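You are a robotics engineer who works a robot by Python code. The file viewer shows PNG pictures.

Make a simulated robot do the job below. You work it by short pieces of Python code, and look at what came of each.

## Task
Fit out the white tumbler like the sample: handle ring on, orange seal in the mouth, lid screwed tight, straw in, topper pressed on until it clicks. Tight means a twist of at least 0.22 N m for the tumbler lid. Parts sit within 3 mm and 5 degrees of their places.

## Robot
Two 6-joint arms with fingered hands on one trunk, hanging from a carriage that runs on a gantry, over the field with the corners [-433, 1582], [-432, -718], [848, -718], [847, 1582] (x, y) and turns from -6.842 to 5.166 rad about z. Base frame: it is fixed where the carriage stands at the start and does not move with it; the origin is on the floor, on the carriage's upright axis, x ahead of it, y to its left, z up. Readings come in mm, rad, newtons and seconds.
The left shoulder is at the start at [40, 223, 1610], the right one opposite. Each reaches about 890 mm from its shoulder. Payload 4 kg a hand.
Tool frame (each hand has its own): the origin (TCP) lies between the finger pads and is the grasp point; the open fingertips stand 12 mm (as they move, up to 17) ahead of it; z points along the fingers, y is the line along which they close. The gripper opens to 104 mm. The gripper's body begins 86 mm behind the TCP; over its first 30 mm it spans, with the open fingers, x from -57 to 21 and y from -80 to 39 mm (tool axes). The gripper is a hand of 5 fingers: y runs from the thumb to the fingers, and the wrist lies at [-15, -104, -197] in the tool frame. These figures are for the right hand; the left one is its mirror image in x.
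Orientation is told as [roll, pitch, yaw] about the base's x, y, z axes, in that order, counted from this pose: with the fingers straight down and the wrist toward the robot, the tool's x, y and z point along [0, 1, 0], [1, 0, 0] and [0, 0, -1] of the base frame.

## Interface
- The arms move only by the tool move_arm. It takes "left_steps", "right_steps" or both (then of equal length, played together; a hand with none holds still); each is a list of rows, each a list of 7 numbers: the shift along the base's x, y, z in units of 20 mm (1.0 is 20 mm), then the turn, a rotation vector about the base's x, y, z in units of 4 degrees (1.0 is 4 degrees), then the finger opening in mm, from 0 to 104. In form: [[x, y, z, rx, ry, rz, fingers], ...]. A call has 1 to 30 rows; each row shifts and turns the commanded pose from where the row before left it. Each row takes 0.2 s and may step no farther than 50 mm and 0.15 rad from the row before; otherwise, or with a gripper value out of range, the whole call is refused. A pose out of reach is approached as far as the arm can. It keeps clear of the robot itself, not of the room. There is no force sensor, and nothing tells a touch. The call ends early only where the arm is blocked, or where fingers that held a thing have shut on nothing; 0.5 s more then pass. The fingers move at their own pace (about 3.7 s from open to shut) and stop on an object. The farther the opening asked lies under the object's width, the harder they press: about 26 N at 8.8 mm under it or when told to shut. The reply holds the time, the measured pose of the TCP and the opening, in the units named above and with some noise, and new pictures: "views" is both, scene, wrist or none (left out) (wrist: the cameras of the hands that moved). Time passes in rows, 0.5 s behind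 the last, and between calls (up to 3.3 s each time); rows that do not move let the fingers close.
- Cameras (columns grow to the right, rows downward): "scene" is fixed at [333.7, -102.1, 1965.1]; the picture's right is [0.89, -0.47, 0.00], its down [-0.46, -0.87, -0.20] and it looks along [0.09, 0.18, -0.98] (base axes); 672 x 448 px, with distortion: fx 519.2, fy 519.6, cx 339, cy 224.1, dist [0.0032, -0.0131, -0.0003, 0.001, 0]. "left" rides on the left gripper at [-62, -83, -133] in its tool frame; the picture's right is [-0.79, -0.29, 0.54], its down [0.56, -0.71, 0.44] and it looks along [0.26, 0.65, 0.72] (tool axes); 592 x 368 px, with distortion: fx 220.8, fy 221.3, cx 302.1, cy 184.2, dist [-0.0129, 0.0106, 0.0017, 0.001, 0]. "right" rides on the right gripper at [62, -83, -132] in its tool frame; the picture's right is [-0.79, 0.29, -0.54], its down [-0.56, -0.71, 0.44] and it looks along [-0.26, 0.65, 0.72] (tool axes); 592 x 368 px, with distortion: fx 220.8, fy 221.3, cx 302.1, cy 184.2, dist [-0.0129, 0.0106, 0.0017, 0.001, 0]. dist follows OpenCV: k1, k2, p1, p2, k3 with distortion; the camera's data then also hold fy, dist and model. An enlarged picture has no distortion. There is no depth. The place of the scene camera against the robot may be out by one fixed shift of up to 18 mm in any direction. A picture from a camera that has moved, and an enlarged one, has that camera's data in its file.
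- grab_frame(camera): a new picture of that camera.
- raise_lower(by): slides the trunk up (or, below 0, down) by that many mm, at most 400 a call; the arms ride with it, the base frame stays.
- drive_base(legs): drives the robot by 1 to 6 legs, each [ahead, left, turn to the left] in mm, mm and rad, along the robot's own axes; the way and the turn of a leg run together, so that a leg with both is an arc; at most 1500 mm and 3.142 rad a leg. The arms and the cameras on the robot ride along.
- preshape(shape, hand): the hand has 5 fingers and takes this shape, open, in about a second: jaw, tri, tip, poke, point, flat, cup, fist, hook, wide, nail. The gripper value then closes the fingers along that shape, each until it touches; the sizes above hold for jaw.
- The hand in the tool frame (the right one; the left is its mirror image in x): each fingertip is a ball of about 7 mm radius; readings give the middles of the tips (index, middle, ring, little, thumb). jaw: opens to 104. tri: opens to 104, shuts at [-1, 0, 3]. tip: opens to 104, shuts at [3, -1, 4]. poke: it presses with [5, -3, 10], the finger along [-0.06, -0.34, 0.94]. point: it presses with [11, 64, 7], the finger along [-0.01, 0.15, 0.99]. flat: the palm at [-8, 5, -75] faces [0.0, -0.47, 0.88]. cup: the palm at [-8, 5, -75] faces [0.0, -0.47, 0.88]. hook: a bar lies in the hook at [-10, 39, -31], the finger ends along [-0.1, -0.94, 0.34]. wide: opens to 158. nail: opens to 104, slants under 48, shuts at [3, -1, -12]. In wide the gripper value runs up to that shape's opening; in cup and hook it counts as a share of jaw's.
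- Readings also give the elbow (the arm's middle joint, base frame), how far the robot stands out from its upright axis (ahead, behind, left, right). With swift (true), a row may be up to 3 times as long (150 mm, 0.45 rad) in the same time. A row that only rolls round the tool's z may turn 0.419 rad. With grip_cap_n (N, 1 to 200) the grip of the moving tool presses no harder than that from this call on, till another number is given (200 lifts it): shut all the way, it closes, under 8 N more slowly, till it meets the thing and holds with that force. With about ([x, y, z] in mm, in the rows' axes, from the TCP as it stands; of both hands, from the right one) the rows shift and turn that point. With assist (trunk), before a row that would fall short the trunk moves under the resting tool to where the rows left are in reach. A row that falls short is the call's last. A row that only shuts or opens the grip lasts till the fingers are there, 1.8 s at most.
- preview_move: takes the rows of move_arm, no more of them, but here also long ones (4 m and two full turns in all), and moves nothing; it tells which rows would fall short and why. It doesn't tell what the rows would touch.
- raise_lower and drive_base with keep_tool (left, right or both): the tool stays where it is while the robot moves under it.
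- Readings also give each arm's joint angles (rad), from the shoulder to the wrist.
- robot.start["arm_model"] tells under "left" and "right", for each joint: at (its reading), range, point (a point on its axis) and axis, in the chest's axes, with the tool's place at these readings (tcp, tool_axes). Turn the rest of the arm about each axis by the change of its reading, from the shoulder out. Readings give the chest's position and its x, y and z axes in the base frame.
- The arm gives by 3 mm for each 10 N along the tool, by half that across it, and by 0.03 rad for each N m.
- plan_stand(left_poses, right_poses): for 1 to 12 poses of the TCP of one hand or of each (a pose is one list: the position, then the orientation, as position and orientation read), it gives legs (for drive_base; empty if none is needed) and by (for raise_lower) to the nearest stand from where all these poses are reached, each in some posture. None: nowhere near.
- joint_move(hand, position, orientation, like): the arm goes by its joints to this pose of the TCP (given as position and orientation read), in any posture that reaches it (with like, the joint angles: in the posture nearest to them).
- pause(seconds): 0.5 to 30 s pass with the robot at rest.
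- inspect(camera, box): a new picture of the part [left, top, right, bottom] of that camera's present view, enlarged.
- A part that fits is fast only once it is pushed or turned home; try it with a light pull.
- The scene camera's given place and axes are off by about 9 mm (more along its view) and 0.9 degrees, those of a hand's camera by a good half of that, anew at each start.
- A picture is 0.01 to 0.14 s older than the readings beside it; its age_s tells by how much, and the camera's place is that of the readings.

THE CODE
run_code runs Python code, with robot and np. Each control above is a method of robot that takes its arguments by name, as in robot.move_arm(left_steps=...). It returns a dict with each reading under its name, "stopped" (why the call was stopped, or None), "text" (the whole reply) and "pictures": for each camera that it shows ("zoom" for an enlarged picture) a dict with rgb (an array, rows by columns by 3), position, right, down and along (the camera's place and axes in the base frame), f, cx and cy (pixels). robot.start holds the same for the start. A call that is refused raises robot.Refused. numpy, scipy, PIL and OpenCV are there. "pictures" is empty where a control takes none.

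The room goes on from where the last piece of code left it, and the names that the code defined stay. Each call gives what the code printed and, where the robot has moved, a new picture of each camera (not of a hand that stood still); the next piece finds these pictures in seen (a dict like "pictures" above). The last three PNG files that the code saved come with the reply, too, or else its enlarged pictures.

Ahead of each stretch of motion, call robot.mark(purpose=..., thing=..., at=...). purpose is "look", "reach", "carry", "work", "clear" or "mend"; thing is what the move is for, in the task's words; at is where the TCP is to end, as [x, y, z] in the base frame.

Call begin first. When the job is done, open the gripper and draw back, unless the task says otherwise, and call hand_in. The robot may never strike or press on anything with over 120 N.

Request:
begin()

```text
The code runs in /workdir/runs/start0.
t: 0.0
left_position: [361.0, 383.8, 1174.7]
left_orientation: [-0.001, -0.001, -0.001]
left_opening: 103.6
left_shape: jaw
left_fingertips: [[-10.7, 57.7, 2.5], [9.8, 58.6, 4.0], [30.9, 58.5, 0.2], [54.8, 54.5, -17.7], [-0.2, -58.6, 1.9]]
left_joint angles: [-0.51, 0.75, 0.0, 2.232, 0.333, -1.0, 0.522]
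left_elbow: [-56.4, 457.5, 1374.7]
right_position: [619.7, -67.7, 980.9]
right_orientation: [-0.001, 0.0, -0.001]
right_opening: 103.6
right_shape: jaw
right_fingertips: [[10.4, 58.2, 3.2], [-10.7, 59.1, 4.2], [-30.7, 58.5, -0.1], [-54.4, 55.2, -18.1], [0.1, -59.2, 2.7]]
right_joint angles: [0.635, -0.126, 0.0, 0.466, 2.861, 0.471, -2.89]
right_elbow: [269.0, -182.7, 1351.1]
trunk travel left (down, up): [-783.0, 17.0]
robot x, y, heading: [1.4, 1.4, 0.002]
stands out: [695.0, 128.0, 537.0, 285.0]
chest position: [-0.3, 0.1, 1609.0]
chest axes: [[1.0, 0.0, 0.0], [0.0, 1.0, 0.0], [0.0, 0.0, 1.0]]
at 0 s; pictures: scene, right, left
```

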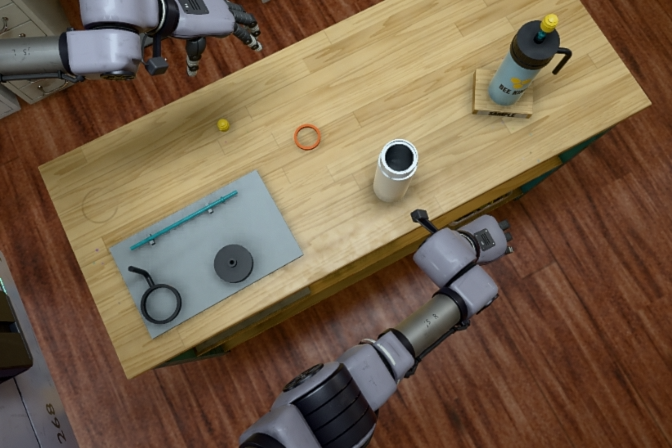

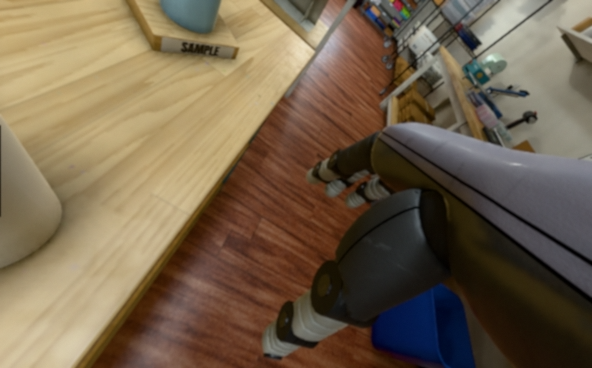

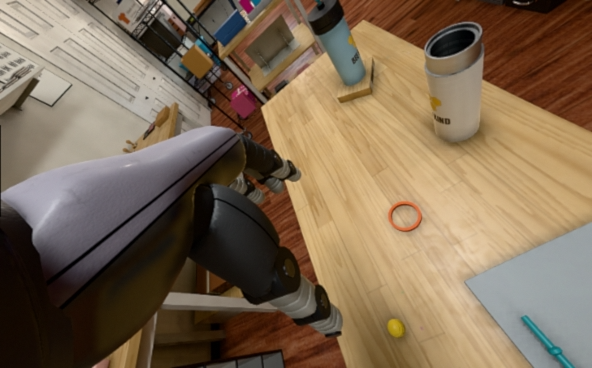

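```python
import json
s=robot.start
print(s.keys())
for k,v in s.items():
    if k not in('pictures','text'): print(k,v)
for k,p in s['pictures'].items():
    print(k,{a:(b if a!='rgb' else b.shape) for a,b in p.items()})
from PIL import Image
def zoom(cam,box,name):
    r=robot.inspect(camera=cam,box=box)
    p=r['pictures']['zoom']
    Image.fromarray(p['rgb']).save(name)
    return p
z1=zoom('scene',[460,0,600,130],'z1.png')
print({a:(b if a!='rgb' else b.shape) for a,b in z1.items()})
z2=zoom('scene',[350,120,450,220],'z2.png')
z3=zoom('scene',[100,170,310,340],'z3.png')
```

```text
dict_keys(['stopped', 'text', 't', 'left_position', 'left_orientation', 'left_opening', 'left_shape', 'left_fingertips', 'left_joint angles', 'left_elbow', 'right_position', 'right_orientation', 'right_opening', 'right_shape', 'right_fingertips', 'right_joint angles', 'right_elbow', 'trunk travel left (down, up)', 'robot x, y, heading', 'stands out', 'chest position', 'chest axes', 'pictures', 'arm_model'])
stopped None
t 0.0
left_position [361.0, 383.8, 1174.7]
left_orientation [-0.001, -0.001, -0.001]
left_opening 103.6
left_shape jaw
left_fingertips [[-10.7, 57.7, 2.5], [9.8, 58.6, 4.0], [30.9, 58.5, 0.2], [54.8, 54.5, -17.7], [-0.2, -58.6, 1.9]]
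left_joint angles [-0.51, 0.75, 0.0, 2.232, 0.333, -1.0, 0.522]
left_elbow [-56.4, 457.5, 1374.7]
right_position [619.7, -67.7, 980.9]
right_orientation [-0.001, 0.0, -0.001]
right_opening 103.6
right_shape jaw
right_fingertips [[10.4, 58.2, 3.2], [-10.7, 59.1, 4.2], [-30.7, 58.5, -0.1], [-54.4, 55.2, -18.1], [0.1, -59.2, 2.7]]
right_joint angles [0.635, -0.126, 0.0, 0.466, 2.861, 0.471, -2.89]
right_elbow [269.0, -182.7, 1351.1]
trunk travel left (down, up) [-783.0, 17.0]
robot x, y, heading [1.4, 1.4, 0.002]
stands out [695.0, 128.0, 537.0, 285.0]
chest position [-0.3, 0.1, 1609.0]
chest axes [[1.0, 0.0, 0.0], [0.0, 1.0, 0.0], [0.0, 0.0, 1.0]]
arm_model {'left': {'at': [-0.50981, 0.75102, 0.0, 2.23245, 0.33353, -0.99955, 0.52168], 'range': [[-1.15192, 2.96706], [-0.40143, 2.56563], [0.0, 0.0], [0.03491, 2.51327], [-2.86234, 2.86234], [-2.00713, 2.00713], [-3.00197, 3.00197]], 'point': [[40.0, 152.3, 0.0], [40.0, 223.0, 0.0], [3.2, 293.4, -65.9], [-56.3, 457.8, -234.3], [41.1, 432.7, -257.9], [256.7, 398.9, -237.7], [289.8, 398.9, -281.6]], 'axis': [[0.0, -1.0, 0.0], [0.8729, 0.0, -0.488], [0.0, 0.0, 0.0], [-0.333, -0.731, -0.5956], [-0.9078, 0.4193, -0.0071], [-0.3981, -0.867, -0.2998], [-0.6018, 0.0001, 0.7987]], 'slides': [False, False, False, False, False, False, False], 'tcp': [361.1, 383.8, -434.9], 'tool_axes': [[0.0001, 1.0, -0.0001], [1.0, -0.0001, 0.0], [0.0, -0.0001, -1.0]]}, 'right': {'at': [0.63443, -0.12636, 0.0, 0.4667, 2.8599, 0.47124, -2.89079], 'range': [[-1.15192, 2.96706], [-0.40143, 2.56563], [0.0, 0.0], [0.03491, 2.51327], [-2.86234, 2.86234], [-2.00713, 2.00713], [-3.00197, 3.00197]], 'point': [[40.0, -152.4, 0.0], [40.0, -223.0, 0.0], [100.7, -210.0, -82.5], [266.7, -179.6, -257.0], [340.7, -166.7, -328.1], [514.7, -82.5, -431.2], [547.8, -82.5,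 -475.2]], 'axis': [[0.0, -1.0, 0.0], [-0.8054, 0.0, -0.5927], [0.0, 0.0, 0.0], [0.0747, -0.992, -0.1016], [0.8875, 0.1126, -0.4468], [-0.1982, 0.9687, -0.1495], [0.6019, -0.0001, -0.7986]], 'slides': [False, False, False, False, False, False, False], 'tcp': [619.2, -67.5, -628.5], 'tool_axes': [[0.0001, 1.0, -0.0001], [1.0, -0.0001, 0.0001], [0.0001, -0.0001, -1.0]]}}
scene {'position': array([ 333.7, -102.1, 1965.1]), 'right': array([ 0.8851, -0.4654,  0.    ]), 'down': array([-0.456 , -0.8673, -0.1997]), 'along': array([ 0.0929,  0.1767, -0.9799]), 'f': 519.2, 'cx': 339.0, 'cy': 224.1, 'fy': 519.6, 'dist': array([ 0.0032, -0.0131, -0.0003,  0.001 ,  0.    ]), 'model': 'radial', 'age_s': 0.089, 'rgb': (448, 672, 3)}
right {'position': array([ 536.6,   -6.1, 1113.2]), 'right': array([ 0.2892, -0.7882,  0.5431]), 'down': array([-0.7045, -0.5594, -0.4368]), 'along': array([ 0.6481, -0.2563, -0.7171]), 'f': 220.8, 'cx': 302.1, 'cy': 184.2, 'fy': 221.3, 'dist': array([-0.0129,  0.0106,  0.0017,  0.001 ,  0.    ]), 'model': 'radial', 'age_s': 0.044, 'rgb': (368, 592, 3)}
left {'position': array([ 278.1,  321. , 1307.1]), 'right': array([-0.2891, -0.7877, -0.544 ]), 'down': array([-0.7066,  0.559 , -0.4339]), 'along': array([ 0.6459,  0.2589, -0.7182]), 'f': 220.8, 'cx': 302.1, 'cy': 184.2, 'fy': 221.3, 'dist': array([-0.0129,  0.0106,  0.0017,  0.001 ,  0.    ]), 'model': 'radial', 'age_s': 0.053, 'rgb': (368, 592, 3)}
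{'position': array([ 333.7, -102.1, 1965.1]), 'right': array([ 0.8851, -0.4654,  0.    ]), 'down': array([-0.456 , -0.8673, -0.1997]), 'along': array([ 0.0929,  0.1767, -0.9799]), 'f': 1790.8, 'cx': -322.2, 'cy': 771.8, 'age_s': 0.089, 'rgb': (448, 672, 3)}
at 0 s; pictures: z1.png, z2.png, z3.png
```

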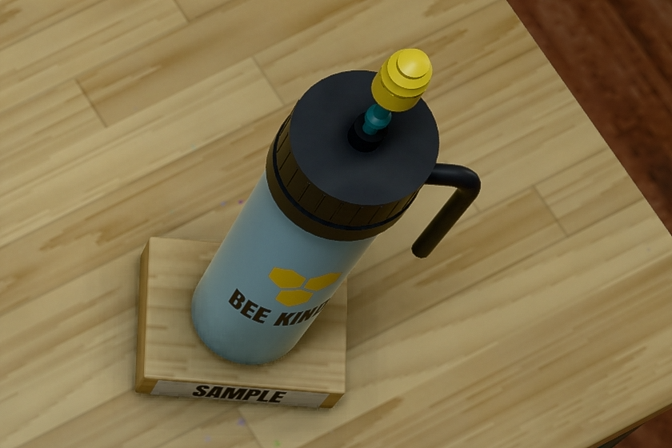

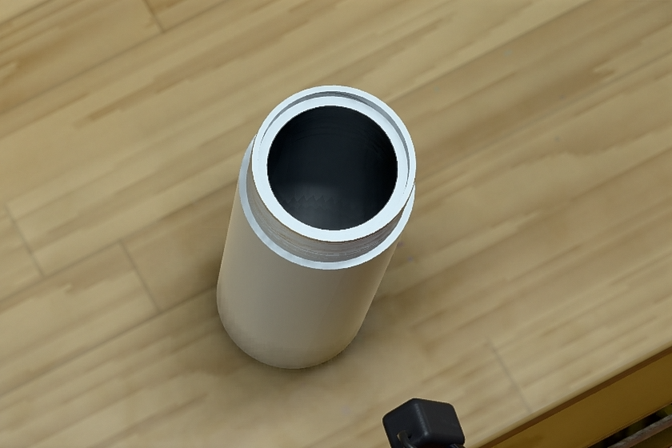

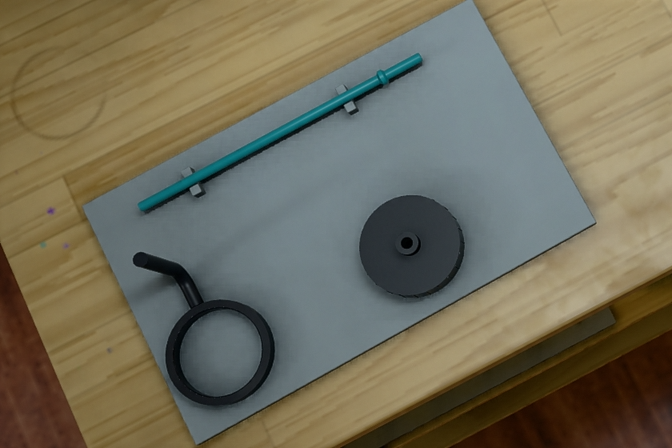

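```python
z4=zoom('scene',[115,255,195,330],'z1.png')
z5=zoom('scene',[200,235,270,290],'z2.png')
z6=zoom('scene',[205,105,330,160],'z3.png')
```

```text
at 0 s; pictures: z1.png, z2.png, z3.png
```

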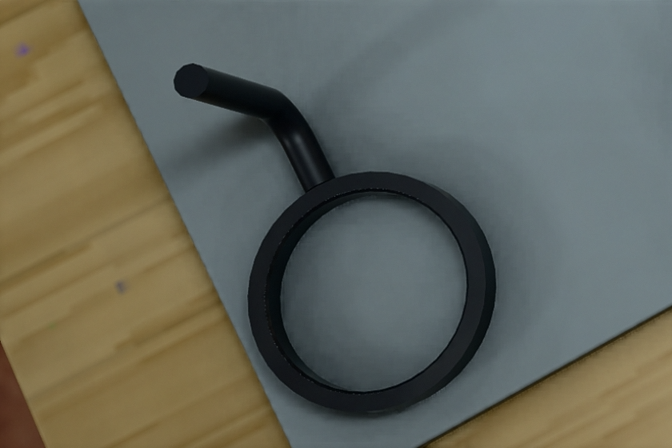

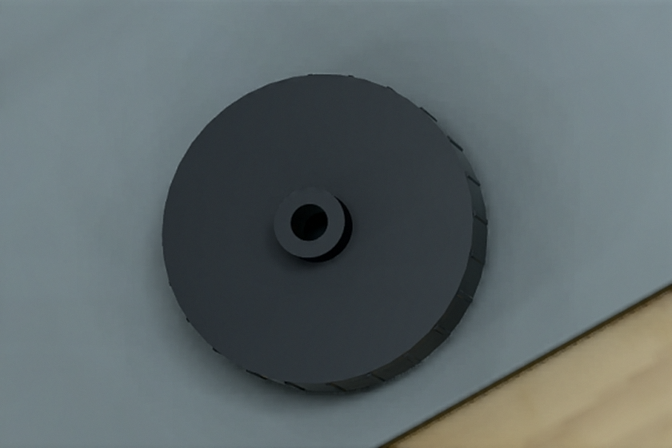

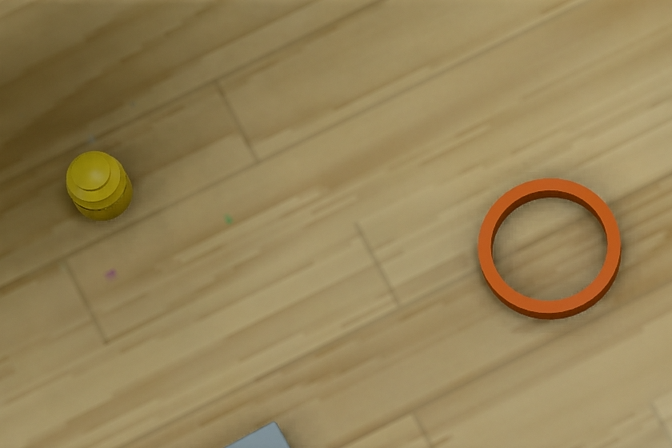

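```python
l1=zoom('left',[400,10,510,150],'z1.png')
l2=zoom('left',[290,0,400,110],'z2.png')
l3=zoom('left',[360,300,430,355],'z3.png')
```

```text
at 0 s; pictures: z1.png, z2.png, z3.png
```

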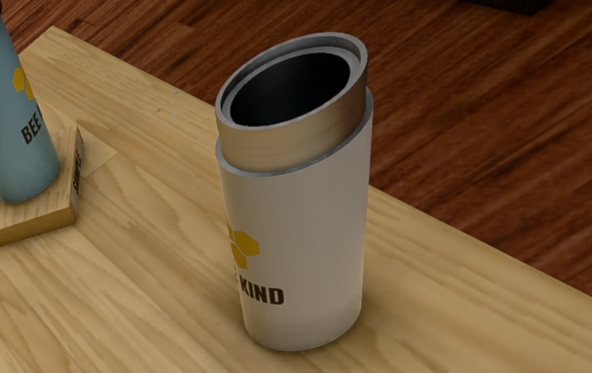

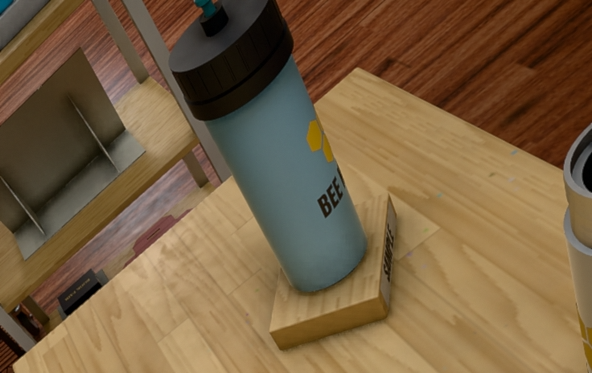

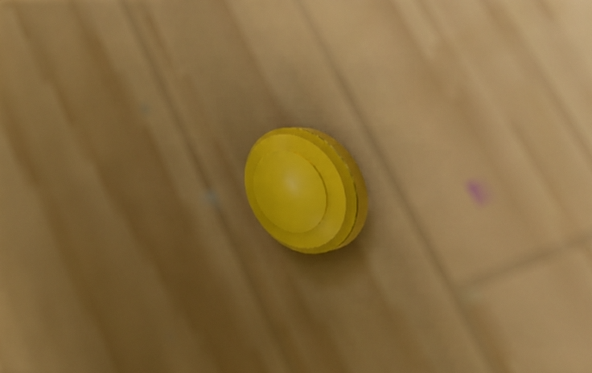

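```python
import cv2
from scipy.spatial.transform import Rotation as Rot
np.set_printoptions(precision=2,suppress=True,linewidth=160)
def ray(p,u,v):
    if 'dist' in p:
        K=np.array([[p['f'],0,p['cx']],[0,p['fy'],p['cy']],[0,0,1]])
        x,y=cv2.undistortPoints(np.array([[[u,v]]],float),K,np.array(p['dist']))[0,0]
    else:
        x,y=(u-p['cx'])/p['f'],(v-p['cy'])/p['f']
    d=x*np.array(p['right'])+y*np.array(p['down'])+np.array(p['along'])
    return np.array(p['position'],float),d/np.linalg.norm(d)
def atz(p,u,v,z):
    o,d=ray(p,u,v); return o+d*(z-o[2])/d[2]
def tri(*obs):
    A=np.zeros((3,3));b=np.zeros(3);rs=[ray(*o) for o in obs]
    for o,d in rs:
        M=np.eye(3)-np.outer(d,d);A+=M;b+=M@o
    X=np.linalg.solve(A,b)
    return X,[float(np.linalg.norm(np.cross(X-o,d))) for o,d in rs]
def proj(p,X):
    X=np.atleast_2d(X)-np.array(p['position'])
    x=X@np.array(p['right']);y=X@np.array(p['down']);z=X@np.array(p['along'])
    x=x/z;y=y/z
    if 'dist' in p:
        k1,k2,p1,p2,k3=p['dist'];r2=x*x+y*y;q=1+k1*r2+k2*r2*r2+k3*r2**3
        x,y=x*q+2*p1*x*y+p2*(r2+2*x*x),y*q+p1*(r2+2*y*y)+2*p2*x*y
    return np.c_[p['cx']+p['f']*x,p['cy']+p.get('fy',p['f'])*y]
S0=s['pictures']['scene'];L0=s['pictures']['left'];R0=s['pictures']['right']
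print('seal',tri((z6,550,246),(L0,405,216)))
print('topper',tri((z6,93,170),(l3,290,192)))
print('purple',tri((z6,111,274),(l3,478,192)))
print('mouth',tri((z2,333,163),(l1,292,84)))
print('matcorner',tri((z6,275,422),(L0,465,280)))
print('block corner',tri((z1,143,377),(l2,381,296),(R0,156,35)))
print('block corner bottom',tri((z1,136,391),(l2,385,318),(R0,154,50)))
print('table corner',tri((S0,651,104),(l2,358,68),(R0,314,50)))
r1=zoom('right',[110,0,330,110],'z1.png')
r2=zoom('right',[0,100,150,290],'z2.png')
z7=zoom('scene',[170,0,290,85],'z3.png')
```

```text
seal (array([466.71, 311.06, 842.75]), [5.111004954721853, 5.1110049547218255])
topper (array([308.3 , 434.37, 842.05]), [5.537543318279149, 5.537543318279167])
purple (array([294.49, 394.23, 830.26]), [5.611455891997838, 5.611455891997688])
mouth (array([ 572.61,  119.11, 1050.56]), [6.859664238959553, 6.859664238959385])
matcorner (array([327.95, 294.1 , 851.3 ]), [5.539605382615295, 5.53960538261536])
block corner (array([816.61, 182.88, 881.12]), [6.794048014600202, 6.154972321745383, 4.753666919614618])
block corner bottom (array([819.36, 184.96, 855.59]), [6.5931739351485765, 4.510260852124466, 5.776255727286155])
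table corner (array([1190.71,   13.2 ,  859.41]), [5.334014557316389, 9.153050964732204, 6.47503753431717])
at 0 s; pictures: z1.png, z2.png, z3.png
```

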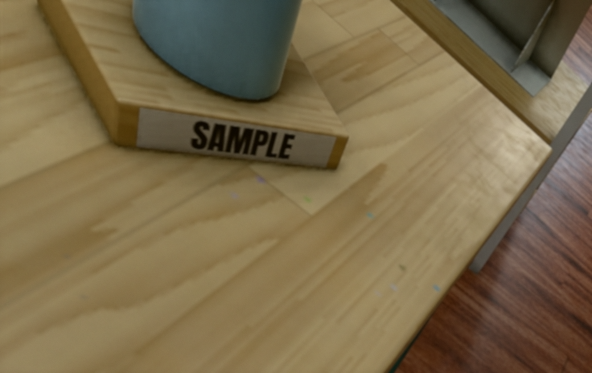

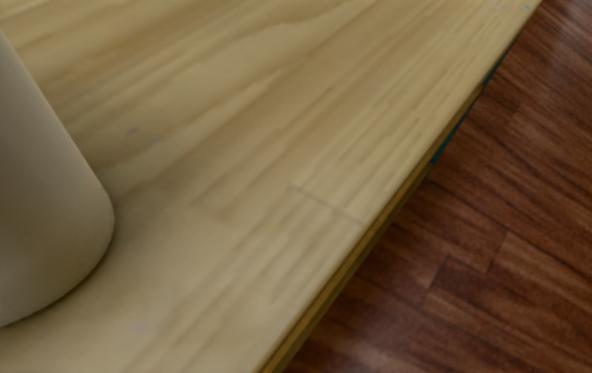

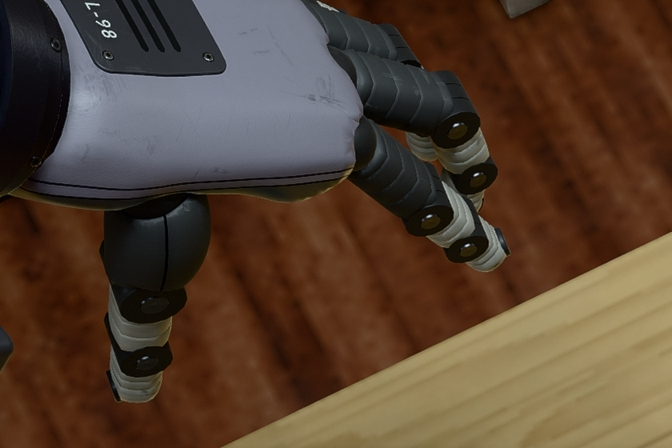

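```python
import time
def tiles(cam,n=3,region=None):
    W,H=(672,448) if cam=='scene' else (592,368)
    out=[]
    for i in range(n):
        for j in range(n):
            box=[int(W*j/n),int(H*i/n),int(W*(j+1)/n),int(H*(i+1)/n)]
            if region is not None and (box[2]<region[0] or box[0]>region[2] or box[3]<region[1] or box[1]>region[3]): continue
            p=robot.inspect(camera=cam,box=box)['pictures']['zoom']; p['cam']=cam
            out.append(p)
    return out
def mosaic(ts,scale):
    cam=ts[0]['cam']
    W,H,f,cx,cy=(672,448,519.2,339,224.1) if cam=='scene' else (592,368,220.8,302.1,184.2)
    F=f*scale;CX=cx*scale;CY=cy*scale
    img=np.zeros((int(H*scale),int(W*scale),3),np.uint8)
    for p in ts:
        k=F/p['f'];M=np.array([[k,0,CX-k*p['cx']],[0,k,CY-k*p['cy']]])
        w=cv2.warpAffine(p['rgb'],M,img.shape[1::-1],flags=cv2.INTER_LINEAR,borderMode=cv2.BORDER_REPLICATE)
        m=cv2.warpAffine(np.ones(p['rgb'].shape[:2],np.uint8),M,img.shape[1::-1],flags=cv2.INTER_NEAREST)
        m2=cv2.dilate(m,np.ones((5,5),np.uint8))
        e=(m2>0)&(img.sum(2)==0); img[e]=w[e]
        img[m>0]=w[m>0]
    d={k:np.mean([p[k] for p in ts],0) for k in('position','right','down','along')}
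    d.update(rgb=img,f=F,cx=CX,cy=CY,cam=cam)
    return d
t0=time.time()
tS=tiles('scene',4);tL=tiles('left',4);tR=tiles('right',4)
print(time.time()-t0)
print(np.std([p['position'] for p in tL],0),np.std([p['along'] for p in tL],0)*1000)
print([(p['f'],p['cx'],p['cy'],p['rgb'].shape) for p in tL[:6]])
MS=mosaic(tS,4);ML=mosaic(tL,4);MR=mosaic(tR,4)
def save(p,name,k=1):
    im=p['rgb'] if isinstance(p,dict) else p
    if k!=1: im=cv2.resize(im,None,fx=k,fy=k,interpolation=cv2.INTER_AREA if k<1 else cv2.INTER_CUBIC)
    Image.fromarray(im).save(name)
save(MS,'z1.png',.6);save(ML,'z2.png',.6);save(MR,'z3.png',.6)
print(robot.grab_frame(camera='left')['text'])
```

```text
35.78905153274536
[0. 0. 0.] [0. 0. 0.]
[(881.6, 1195.2, 738.9, (373, 592, 3)), (876.5, 616.4, 737.8, (373, 592, 3)), (879.4, 24.8, 739.5, (373, 592, 3)), (883.9, -560.1, 739.2, (373, 592, 3)), (891.6, 1208.9, 374.7, (373, 592, 3)), (876.1, 616.1, 370.9, (373, 592, 3))]
taken
at 0 s; pictures: z1.png, z2.png, z3.png
```

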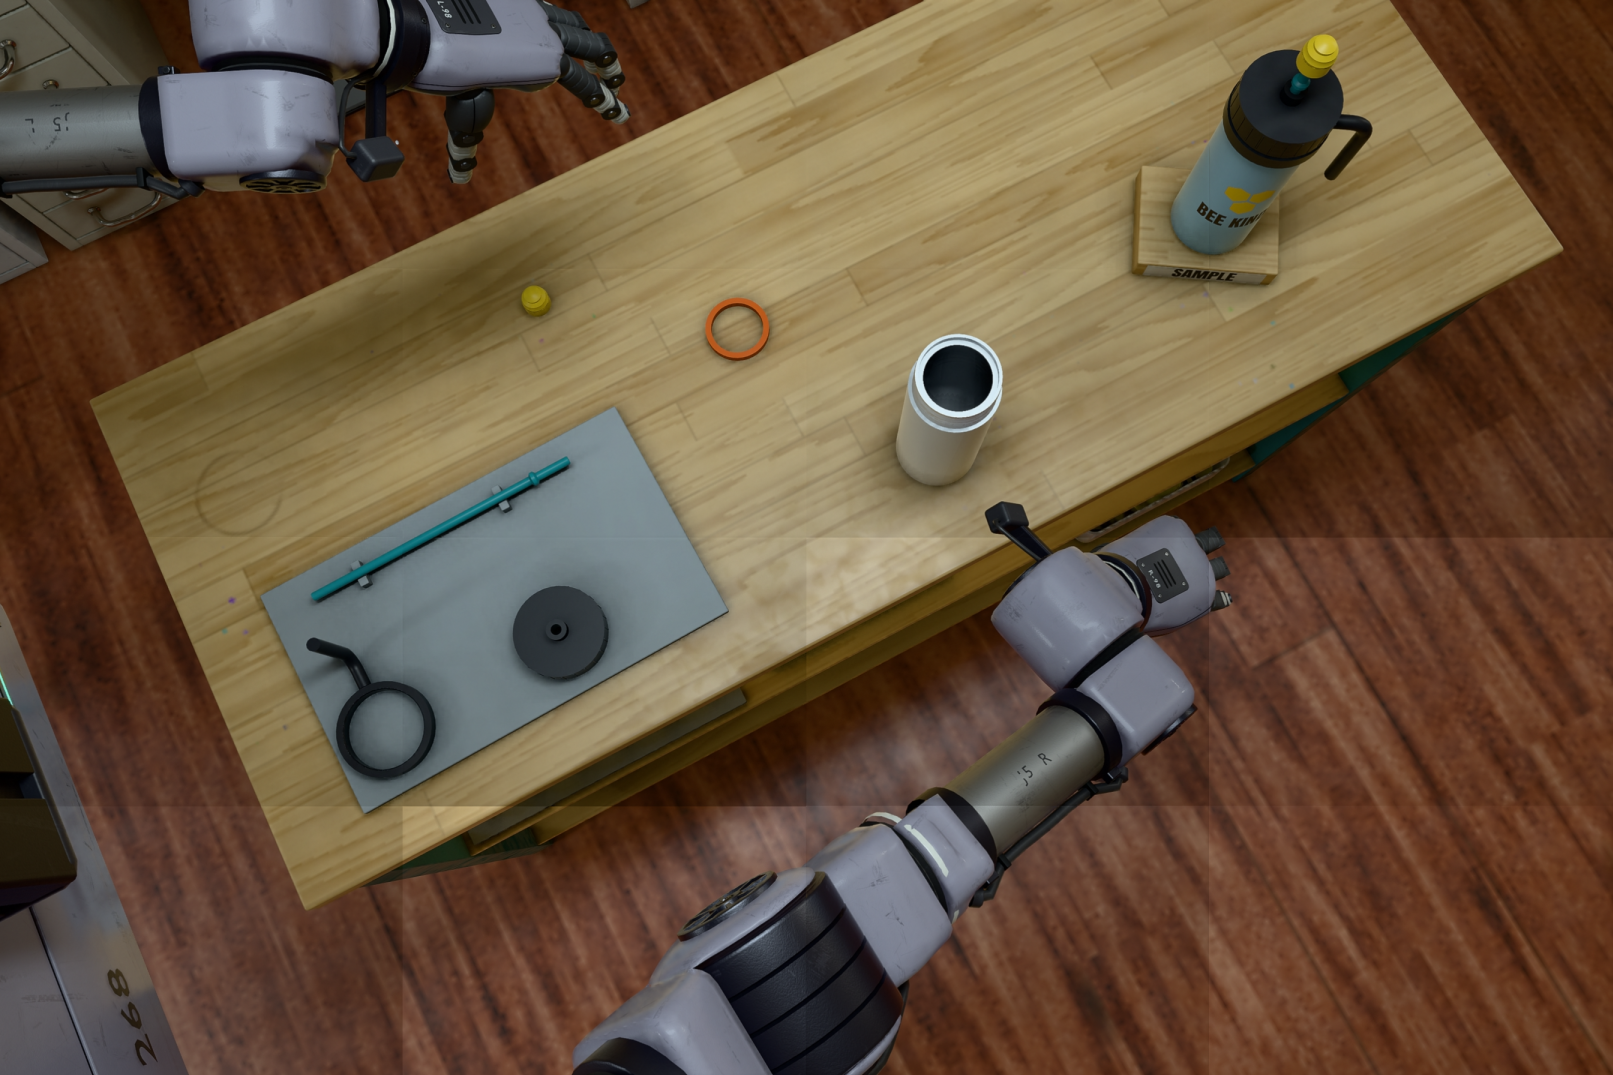

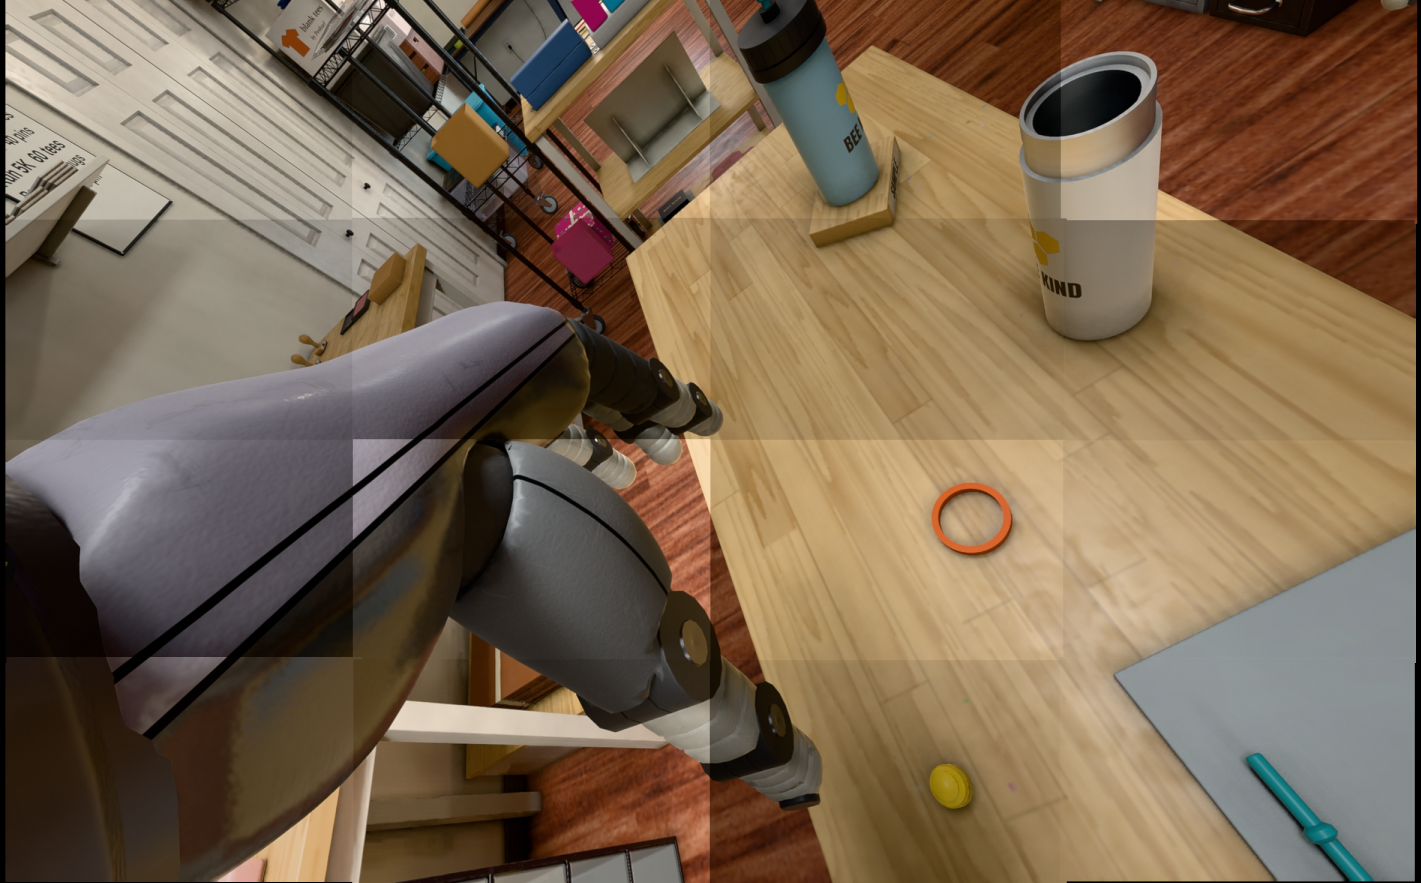

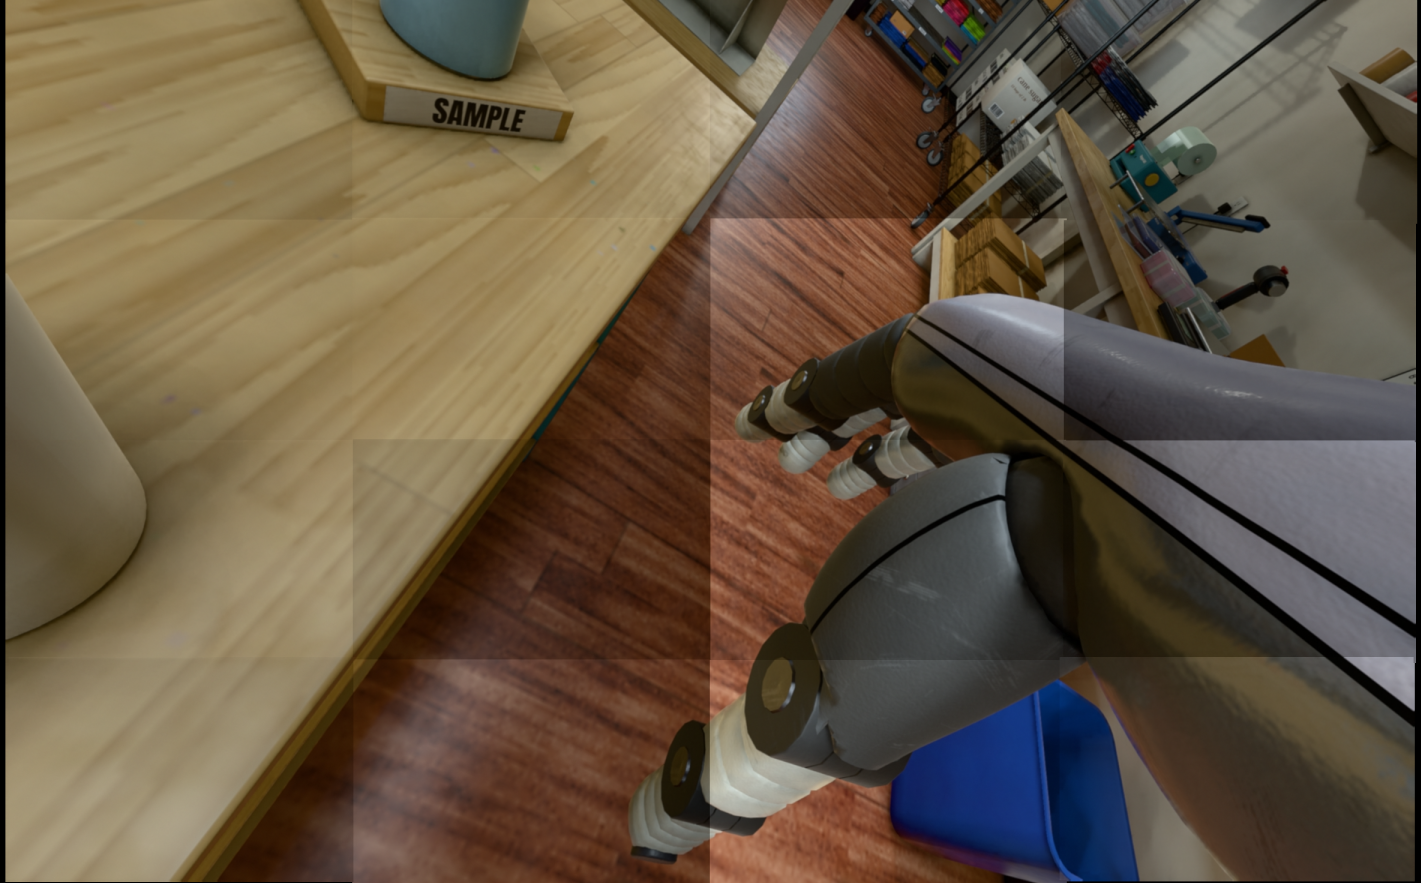

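```python
from scipy.optimize import least_squares
def ortho(p,z,x0=-200,x1=1200,y0=0,y1=560,res=0.5):
    xs=np.arange(x0,x1,res);ys=np.arange(y1,y0,-res)
    X,Y=np.meshgrid(xs,ys)
    P=np.c_[X.ravel(),Y.ravel(),np.full(X.size,z)]
    uv=proj(p,P).astype(np.float32)
    uv[(P-p['position'])@p['along']<10]=-10
    uv=uv.reshape(X.shape+(2,))
    return cv2.remap(p['rgb'],uv[...,0],uv[...,1],cv2.INTER_LINEAR)
def bp(im,a=1.5,b=8):
    g=np.log(im.astype(np.float32)+10)
    return cv2.GaussianBlur(g,(0,0),a)-cv2.GaussianBlur(g,(0,0),b)
def woodmask(im):
    h=cv2.cvtColor(im,cv2.COLOR_RGB2HSV)
    m=((h[...,0]>=15)&(h[...,0]<=28)&(h[...,1]>65)&(h[...,1]<190)&(h[...,2]>70)).astype(np.uint8)
    return cv2.morphologyEx(m,cv2.MORPH_CLOSE,np.ones((15,15),np.uint8))
def match(pa,pb,z,search=40,half=36,step=36,thr=0.6,box=(-200,1200,0,560),res=0.5):
    x0,x1,y0,y1=box
    A=ortho(pa,z,*box,res);B=ortho(pb,z,*box,res)
    ma=cv2.erode(woodmask(A),np.ones((2*half+12,)*2,np.uint8));mb=cv2.erode(woodmask(B),np.ones((2*half+12,)*2,np.uint8))
    a=bp(A);b=bp(B);out=[];m=half+search
    for i in range(m,A.shape[0]-m,step):
        for j in range(m,A.shape[1]-m,step):
            if not mb[i,j]: continue
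            r=cv2.matchTemplate(a[i-m:i+m,j-m:j+m],b[i-half:i+half,j-half:j+half],cv2.TM_CCOEFF_NORMED)
            _,mx,_,(u,v)=cv2.minMaxLoc(r)
            if mx<thr or min(u,v)<6 or max(u,v)>2*search-6: continue
            if not ma[i+v-search,j+u-search]: continue
            r2=r.copy();r2[v-6:v+7,u-6:u+7]=-1
            if mx-r2.max()<0.035: continue
            du=0.5*(r[v,u-1]-r[v,u+1])/(r[v,u-1]-2*mx+r[v,u+1]);dv=0.5*(r[v-1,u]-r[v+1,u])/(r[v-1,u]-2*mx+r[v+1,u])
            Pb=[x0+j*res,y1-i*res,z];Pa=[x0+(j+u+du-search)*res,y1-(i+v+dv-search)*res,z]
            out.append(np.r_[proj(pa,Pa)[0],proj(pb,Pb)[0],mx,Pb[:2],np.subtract(Pa,Pb)[:2]])
    return np.array(out)
mL=match(MS,ML,850,search=60);mR=match(MS,MR,850,search=60)
print(len(mL),len(mR));print(mL[::8,4:]);print(mR[::4,4:])
```

```text
342 67
[[   0.91  604.    512.      5.68   -2.17]
 [   0.9   424.    494.      8.54   -3.59]
 [   0.96  316.    476.     10.43   -4.52]
 [   0.96  478.    476.      8.37   -2.62]
 [   0.99  640.    476.      6.03   -0.94]
 [   0.99  550.    458.      7.44   -1.38]
 [   0.78  730.    458.      5.04    0.58]
 [   0.79  658.    440.      5.62   -0.06]
 [   0.68  928.    440.    -27.23    2.78]
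 [   0.97  514.    422.      8.19   -1.05]
 [   0.92  676.    422.      6.31    0.82]
 [   0.98  820.    422.      3.71    2.34]
 [   0.98  550.    404.      8.08   -0.56]
 [   0.94  280.    386.     11.82   -3.37]
 [   0.94  460.    386.      9.59   -1.23]
 [   0.99  910.    386.      3.59    3.97]
 [   0.81  370.    368.      9.94   -2.23]
 [   0.97  532.    368.      9.01   -0.14]
 [   0.97  784.    368.      5.81    2.81]
 [   0.82  280.    350.     12.14   -2.95]
 [   0.66  586.    350.      6.7     0.85]
 [   0.98  730.    350.      6.54    2.41]
 [   0.96 1036.    350.      2.69    6.16]
 [   0.94  946.    332.      4.23    5.29]
 [   0.98  694.    314.      7.66    2.6 ]
 [   0.69  406.    296.     11.94   -1.1 ]
 [   0.99  712.    296.      7.65    2.94]
 [   0.96  856.    296.      6.      4.75]
 [   0.99  676.    278.      8.21    2.97]
 [   0.99  586.    260.      9.48    1.98]
 [   0.97  730.    242.      8.36    3.88]
 [   0.72  478.    224.     11.58    1.28]
 [   0.87  370.    206.     11.83    0.07]
 [   0.97  712.    206.      8.75    4.13]
 [   0.98  388.    188.     12.57    0.47]
 [   0.95  802.    188.      8.93    5.42]
 [   0.98  496.    170.     11.74    1.96]
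 [   0.93  766.    152.      9.54    5.46]
 [   0.88  766.    134.      9.51    5.55]
 [   0.91  766.    116.      9.53    5.87]
 [   0.91  496.     98.     12.33    2.79]
 [   0.82  910.     98.      7.27    8.41]
 [   0.97  820.     62.     10.14    7.01]]
[[   0.89  730.    242.     14.94   -9.71]
 [   0.86  730.    224.     14.08   -8.71]
 [   0.94 1144.    188.     -5.77   -8.31]
 [   0.62 1036.    170.    -10.66   -7.13]
 [   0.91  784.    152.     12.24   -4.94]
 [   0.72 1000.    152.    -22.98   -5.43]
 [   0.94  712.    134.     15.37   -3.84]
 [   0.93  856.    134.      7.21   -4.58]
 [   0.92  730.    116.     13.5    -2.41]
 [   0.93  910.    116.      1.38   -3.5 ]
 [   0.84  622.     98.     19.86   -1.32]
 [   0.91  856.     98.      7.14   -2.26]
 [   0.95  928.     98.      4.19   -2.67]
 [   0.78 1108.     98.     -4.72   -3.32]
 [   0.96  910.     80.      4.38   -1.63]
 [   0.78  640.     62.     19.04    0.57]
 [   0.81  892.     62.      5.4    -0.89]]
at 0 s; pictures: none, as the robot has not moved
```

```python
CAMS=['scene','left','right']
CAL={c:np.zeros(6) for c in CAMS}
def Rcam(p):
    M=np.c_[p['right'],p['down'],p['along']];U,_,Vt=np.linalg.svd(M);return U@Vt
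def corr(p,cam=None,d=None,e=None):
    cam=cam or p['cam']
    d=CAL[cam] if d is None else d
    if e is None: e=p.get('e',np.zeros(6))
    d=d+e
    R=Rcam(p);R2=R@Rot.from_rotvec(d[3:]).as_matrix()
    q=dict(p);q['position']=p['position']+R@d[:3];q['right'],q['down'],q['along']=R2.T
    return q
def rays(p,uv):
    uv=np.atleast_2d(uv)
    return np.outer((uv[:,0]-p['cx'])/p['f'],p['right'])+np.outer((uv[:,1]-p['cy'])/p['f'],p['down'])+p['along']
def atzs(p,uv,z):
    d=rays(p,uv);o=p['position'];return o+d*((z-o[2])/d[:,2])[:,None]
R00=np.array([[0,1,0],[1,0,0],[0,0,-1.]]).T
def Rtool(o): return Rot.from_euler('xyz',o).as_matrix()@R00
def ori(R): return Rot.from_matrix(R@R00.T).as_euler('xyz')
def pose(r,h): return np.array(r[h+'_position']),Rtool(r[h+'_orientation'])
def tips(r,h):
    p,R=pose(r,h);return p+np.array(r[h+'_fingertips'])@R.T
VIEWS=[(ML,mL),(MR,mR)]
EXTRA=[]  # (pic, X, uv, sigma_mm)
TZ=850.;TZprior=None
def BA(verbose=True):
    global TZ
    n=len(VIEWS)
    sig=np.r_[9,9,12,[.01]*3,3,3,4,[.0055]*3,3,3,4,[.0055]*3,100,np.tile([.5,.5,.5,.0015,.0015,.0015],n)]
    w=[np.ones(len(m)) for _,m in VIEWS]
    def parts(x):
        x=x*sig;cal={c:x[6*i:6*i+6] for i,c in enumerate(CAMS)};z=850+x[18]
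        S=corr(MS,d=cal['scene']);rs=[]
        for k,(p,m) in enumerate(VIEWS):
            q=corr(p,d=cal[p['cam']],e=x[19+6*k:25+6*k])
            rs.append((atzs(S,m[:,:2],z)-atzs(q,m[:,2:4],z))[:,:2])
        ex=[]
        for p,X,uv,sg in EXTRA:
            q=corr(p,d=cal[p['cam']],e=np.zeros(6));ex.append((proj(q,X)[0]-uv)/q['f']*((X-q['position'])@q['along'])/sg)
        return rs,ex
    def f(x):
        rs,ex=parts(x)
        return np.concatenate([x]+[(r*ww[:,None]/0.4*min(1,np.sqrt(40/len(r)))).ravel() for r,ww in zip(rs,w)]+ex)
    x=np.zeros(len(sig))
    for it in range(6):
        sol=least_squares(f,x);x=sol.x
        rs,ex=parts(x);c=[3,2,1,.6,.6,.6][it]
        w=[1/np.sqrt(1+(np.linalg.norm(r,axis=1)/c)**4) for r in rs]
    X=x*sig;sd=np.sqrt(np.diag(np.linalg.inv(sol.jac.T@sol.jac)))*sig
    for i,c in enumerate(CAMS): CAL[c]=X[6*i:6*i+6]
    for k,(p,m) in enumerate(VIEWS): p['e']=X[19+6*k:25+6*k]
    TZ=850+X[18]
    if verbose:
        u=np.r_[1,1,1,57.3,57.3,57.3]
        for i,c in enumerate(CAMS): print(c,CAL[c]*u,'+-',sd[6*i:6*i+6]*u)
        print('TZ',TZ,sd[18],'res',[round(float(np.median(np.linalg.norm(r,axis=1))),2) for r in rs]);print('extra',[e.round(1) for e in ex])
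        print('e',[(p['e']*u).round(2) for p,_ in VIEWS[-3:]])
BA()
def draw(p,pts,name,r=None,crop=None,k=1,col=(255,0,0)):
    im=p['rgb'].copy()
    for X in np.atleast_2d(pts):
        u,v=proj(p,X)[0];rr=1 if r is None else r*p['f']/((X-p['position'])@p['along'])
        if abs(u)<1e4 and abs(v)<1e4 and rr>0: cv2.circle(im,(int(u*16),int(v*16)),int(rr*16),col,1,cv2.LINE_AA,4)
    if crop: im=im[crop[1]:crop[3],crop[0]:crop[2]]
    save(im,name,k)
draw(corr(z7,'scene'),tips(s,'left'),'z1.png',7)
draw(corr(ML),tips(s,'left'),'z2.png',7,crop=(900,550,1500,1400))
draw(corr(MR),tips(s,'right'),'z3.png',7,crop=(950,550,1600,1470))
```

```text
scene [-8.28 10.29 -0.56  0.19 -0.38  0.29] +- [3.67 3.15 7.02 0.12 0.16 0.2 ]
left [ 1.65 -2.78 -5.54 -0.24  0.04 -0.33] +- [2.45 2.44 2.81 0.14 0.14 0.16]
right [-4.08 -2.64  3.24 -0.2   0.2   0.43] +- [2.33 2.26 3.46 0.14 0.14 0.17]
TZ 865.3676343728417 4.281393270383738 res [0.2, 0.55]
extra []
e [array([ 0.05, -0.08, -0.09, -0.02,  0.  , -0.02]), array([-0.11, -0.07,  0.05, -0.01,  0.01,  0.03])]
at 0 s; pictures: z1.png, z2.png, z3.png
```

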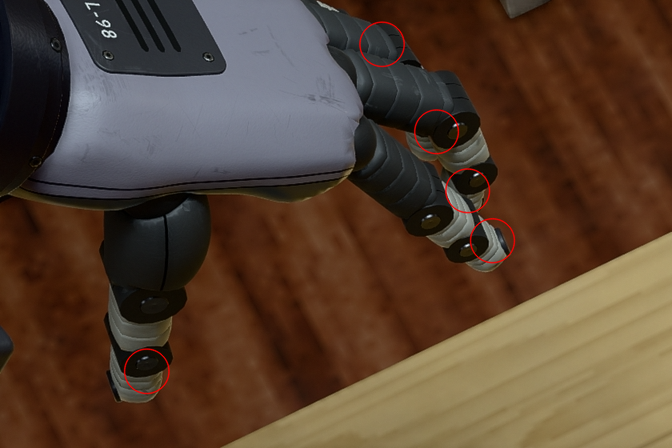

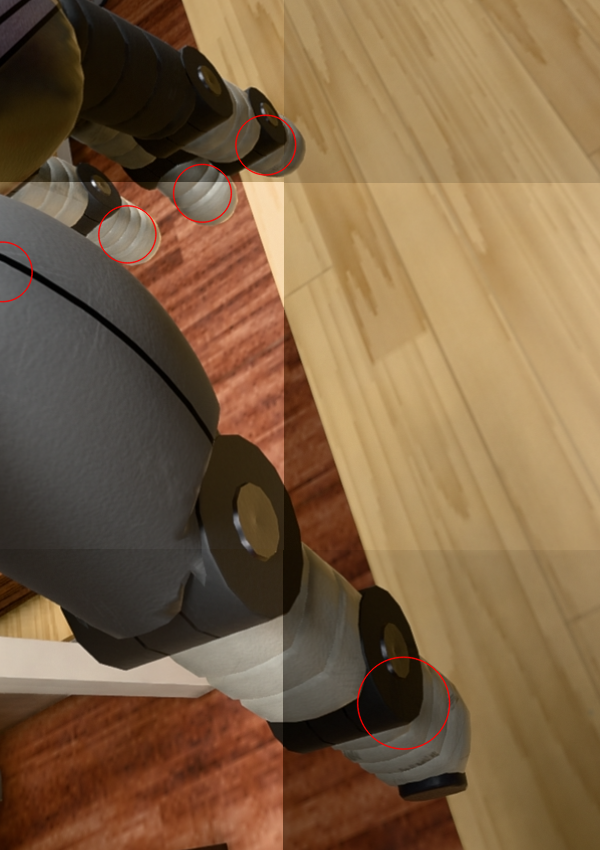

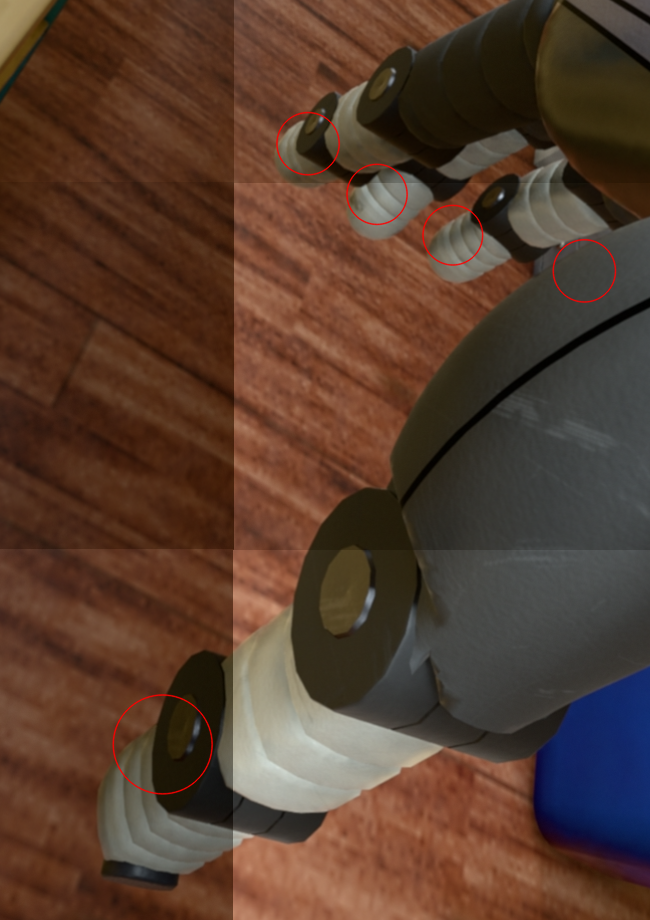

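```python
z7['cam']='scene'
tl=tips(s,'left');tr=tips(s,'right')
EXTRA=[(z7,tl[4],np.array([135,380]),1.5),(z7,tl[0],np.array([486,250]),1.5)]
for i,uv in [(0,(274,150)),(1,(206,196)),(2,(130,236)),(4,(420,742))]: EXTRA.append((ML,tl[i],np.add(uv,(900,550)),1.5))
for i,uv in [(0,(306,150)),(1,(379,208)),(2,(460,254)),(4,(150,812))]: EXTRA.append((MR,tr[i],np.add(uv,(950,550)),1.5))
mR=match(corr(MS),corr(MR),TZ,search=20);mL=match(corr(MS),corr(ML),TZ,search=20);VIEWS=[(ML,mL),(MR,mR)];print(len(mL),len(mR))
BA()
for z in (z1,z2,z3,z4,z5,z6): z['cam']='scene'
for z in (l1,l2,l3): z['cam']='left'
for z in (r1,r2): z['cam']='right'
def zoom(cam,box,name=None):
    p=robot.inspect(camera=cam,box=[int(round(b)) for b in box])['pictures']['zoom'];p['cam']=cam
    if name: save(p,name)
    return p
a=zoom('scene',[368,135,430,184]);b=zoom('left',[420,18,490,80]);c=zoom('scene',[500,10,580,82])
save(a,'z1.png',2);save(b,'z2.png',2);save(c,'z3.png',2)
```

```text
358 95
scene [-4.54  9.07 -4.15  0.22 -0.32  0.23] +- [2.86 2.12 2.87 0.1  0.14 0.12]
left [-0.03 -3.85 -0.95 -0.25 -0.01 -0.38] +- [0.72 0.75 1.19 0.11 0.11 0.12]
right [-3.72 -5.71 10.2  -0.15  0.18  0.42] +- [0.78 0.7  1.69 0.1  0.12 0.12]
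TZ 859.7004564024816 2.1656052349619084 res [0.08, 0.13]
extra [array([ 0.1, -0.2]), array([-1.2, -0.2]), array([-0.2, -0.3]), array([0.3, 0.2]), array([0.2, 0.5]), array([-0.1, -1.3]), array([0.3, 0.9]), array([0. , 0.1]), array([-0.4, -0.5]), array([ 0.3, -1. ])]
e [array([-0.02,  0.04, -0.16, -0.03, -0.  , -0.02]), array([-0.15, -0.08,  0.01, -0.02,  0.01,  0.03])]
at 0 s; pictures: z1.png, z2.png, z3.png
```

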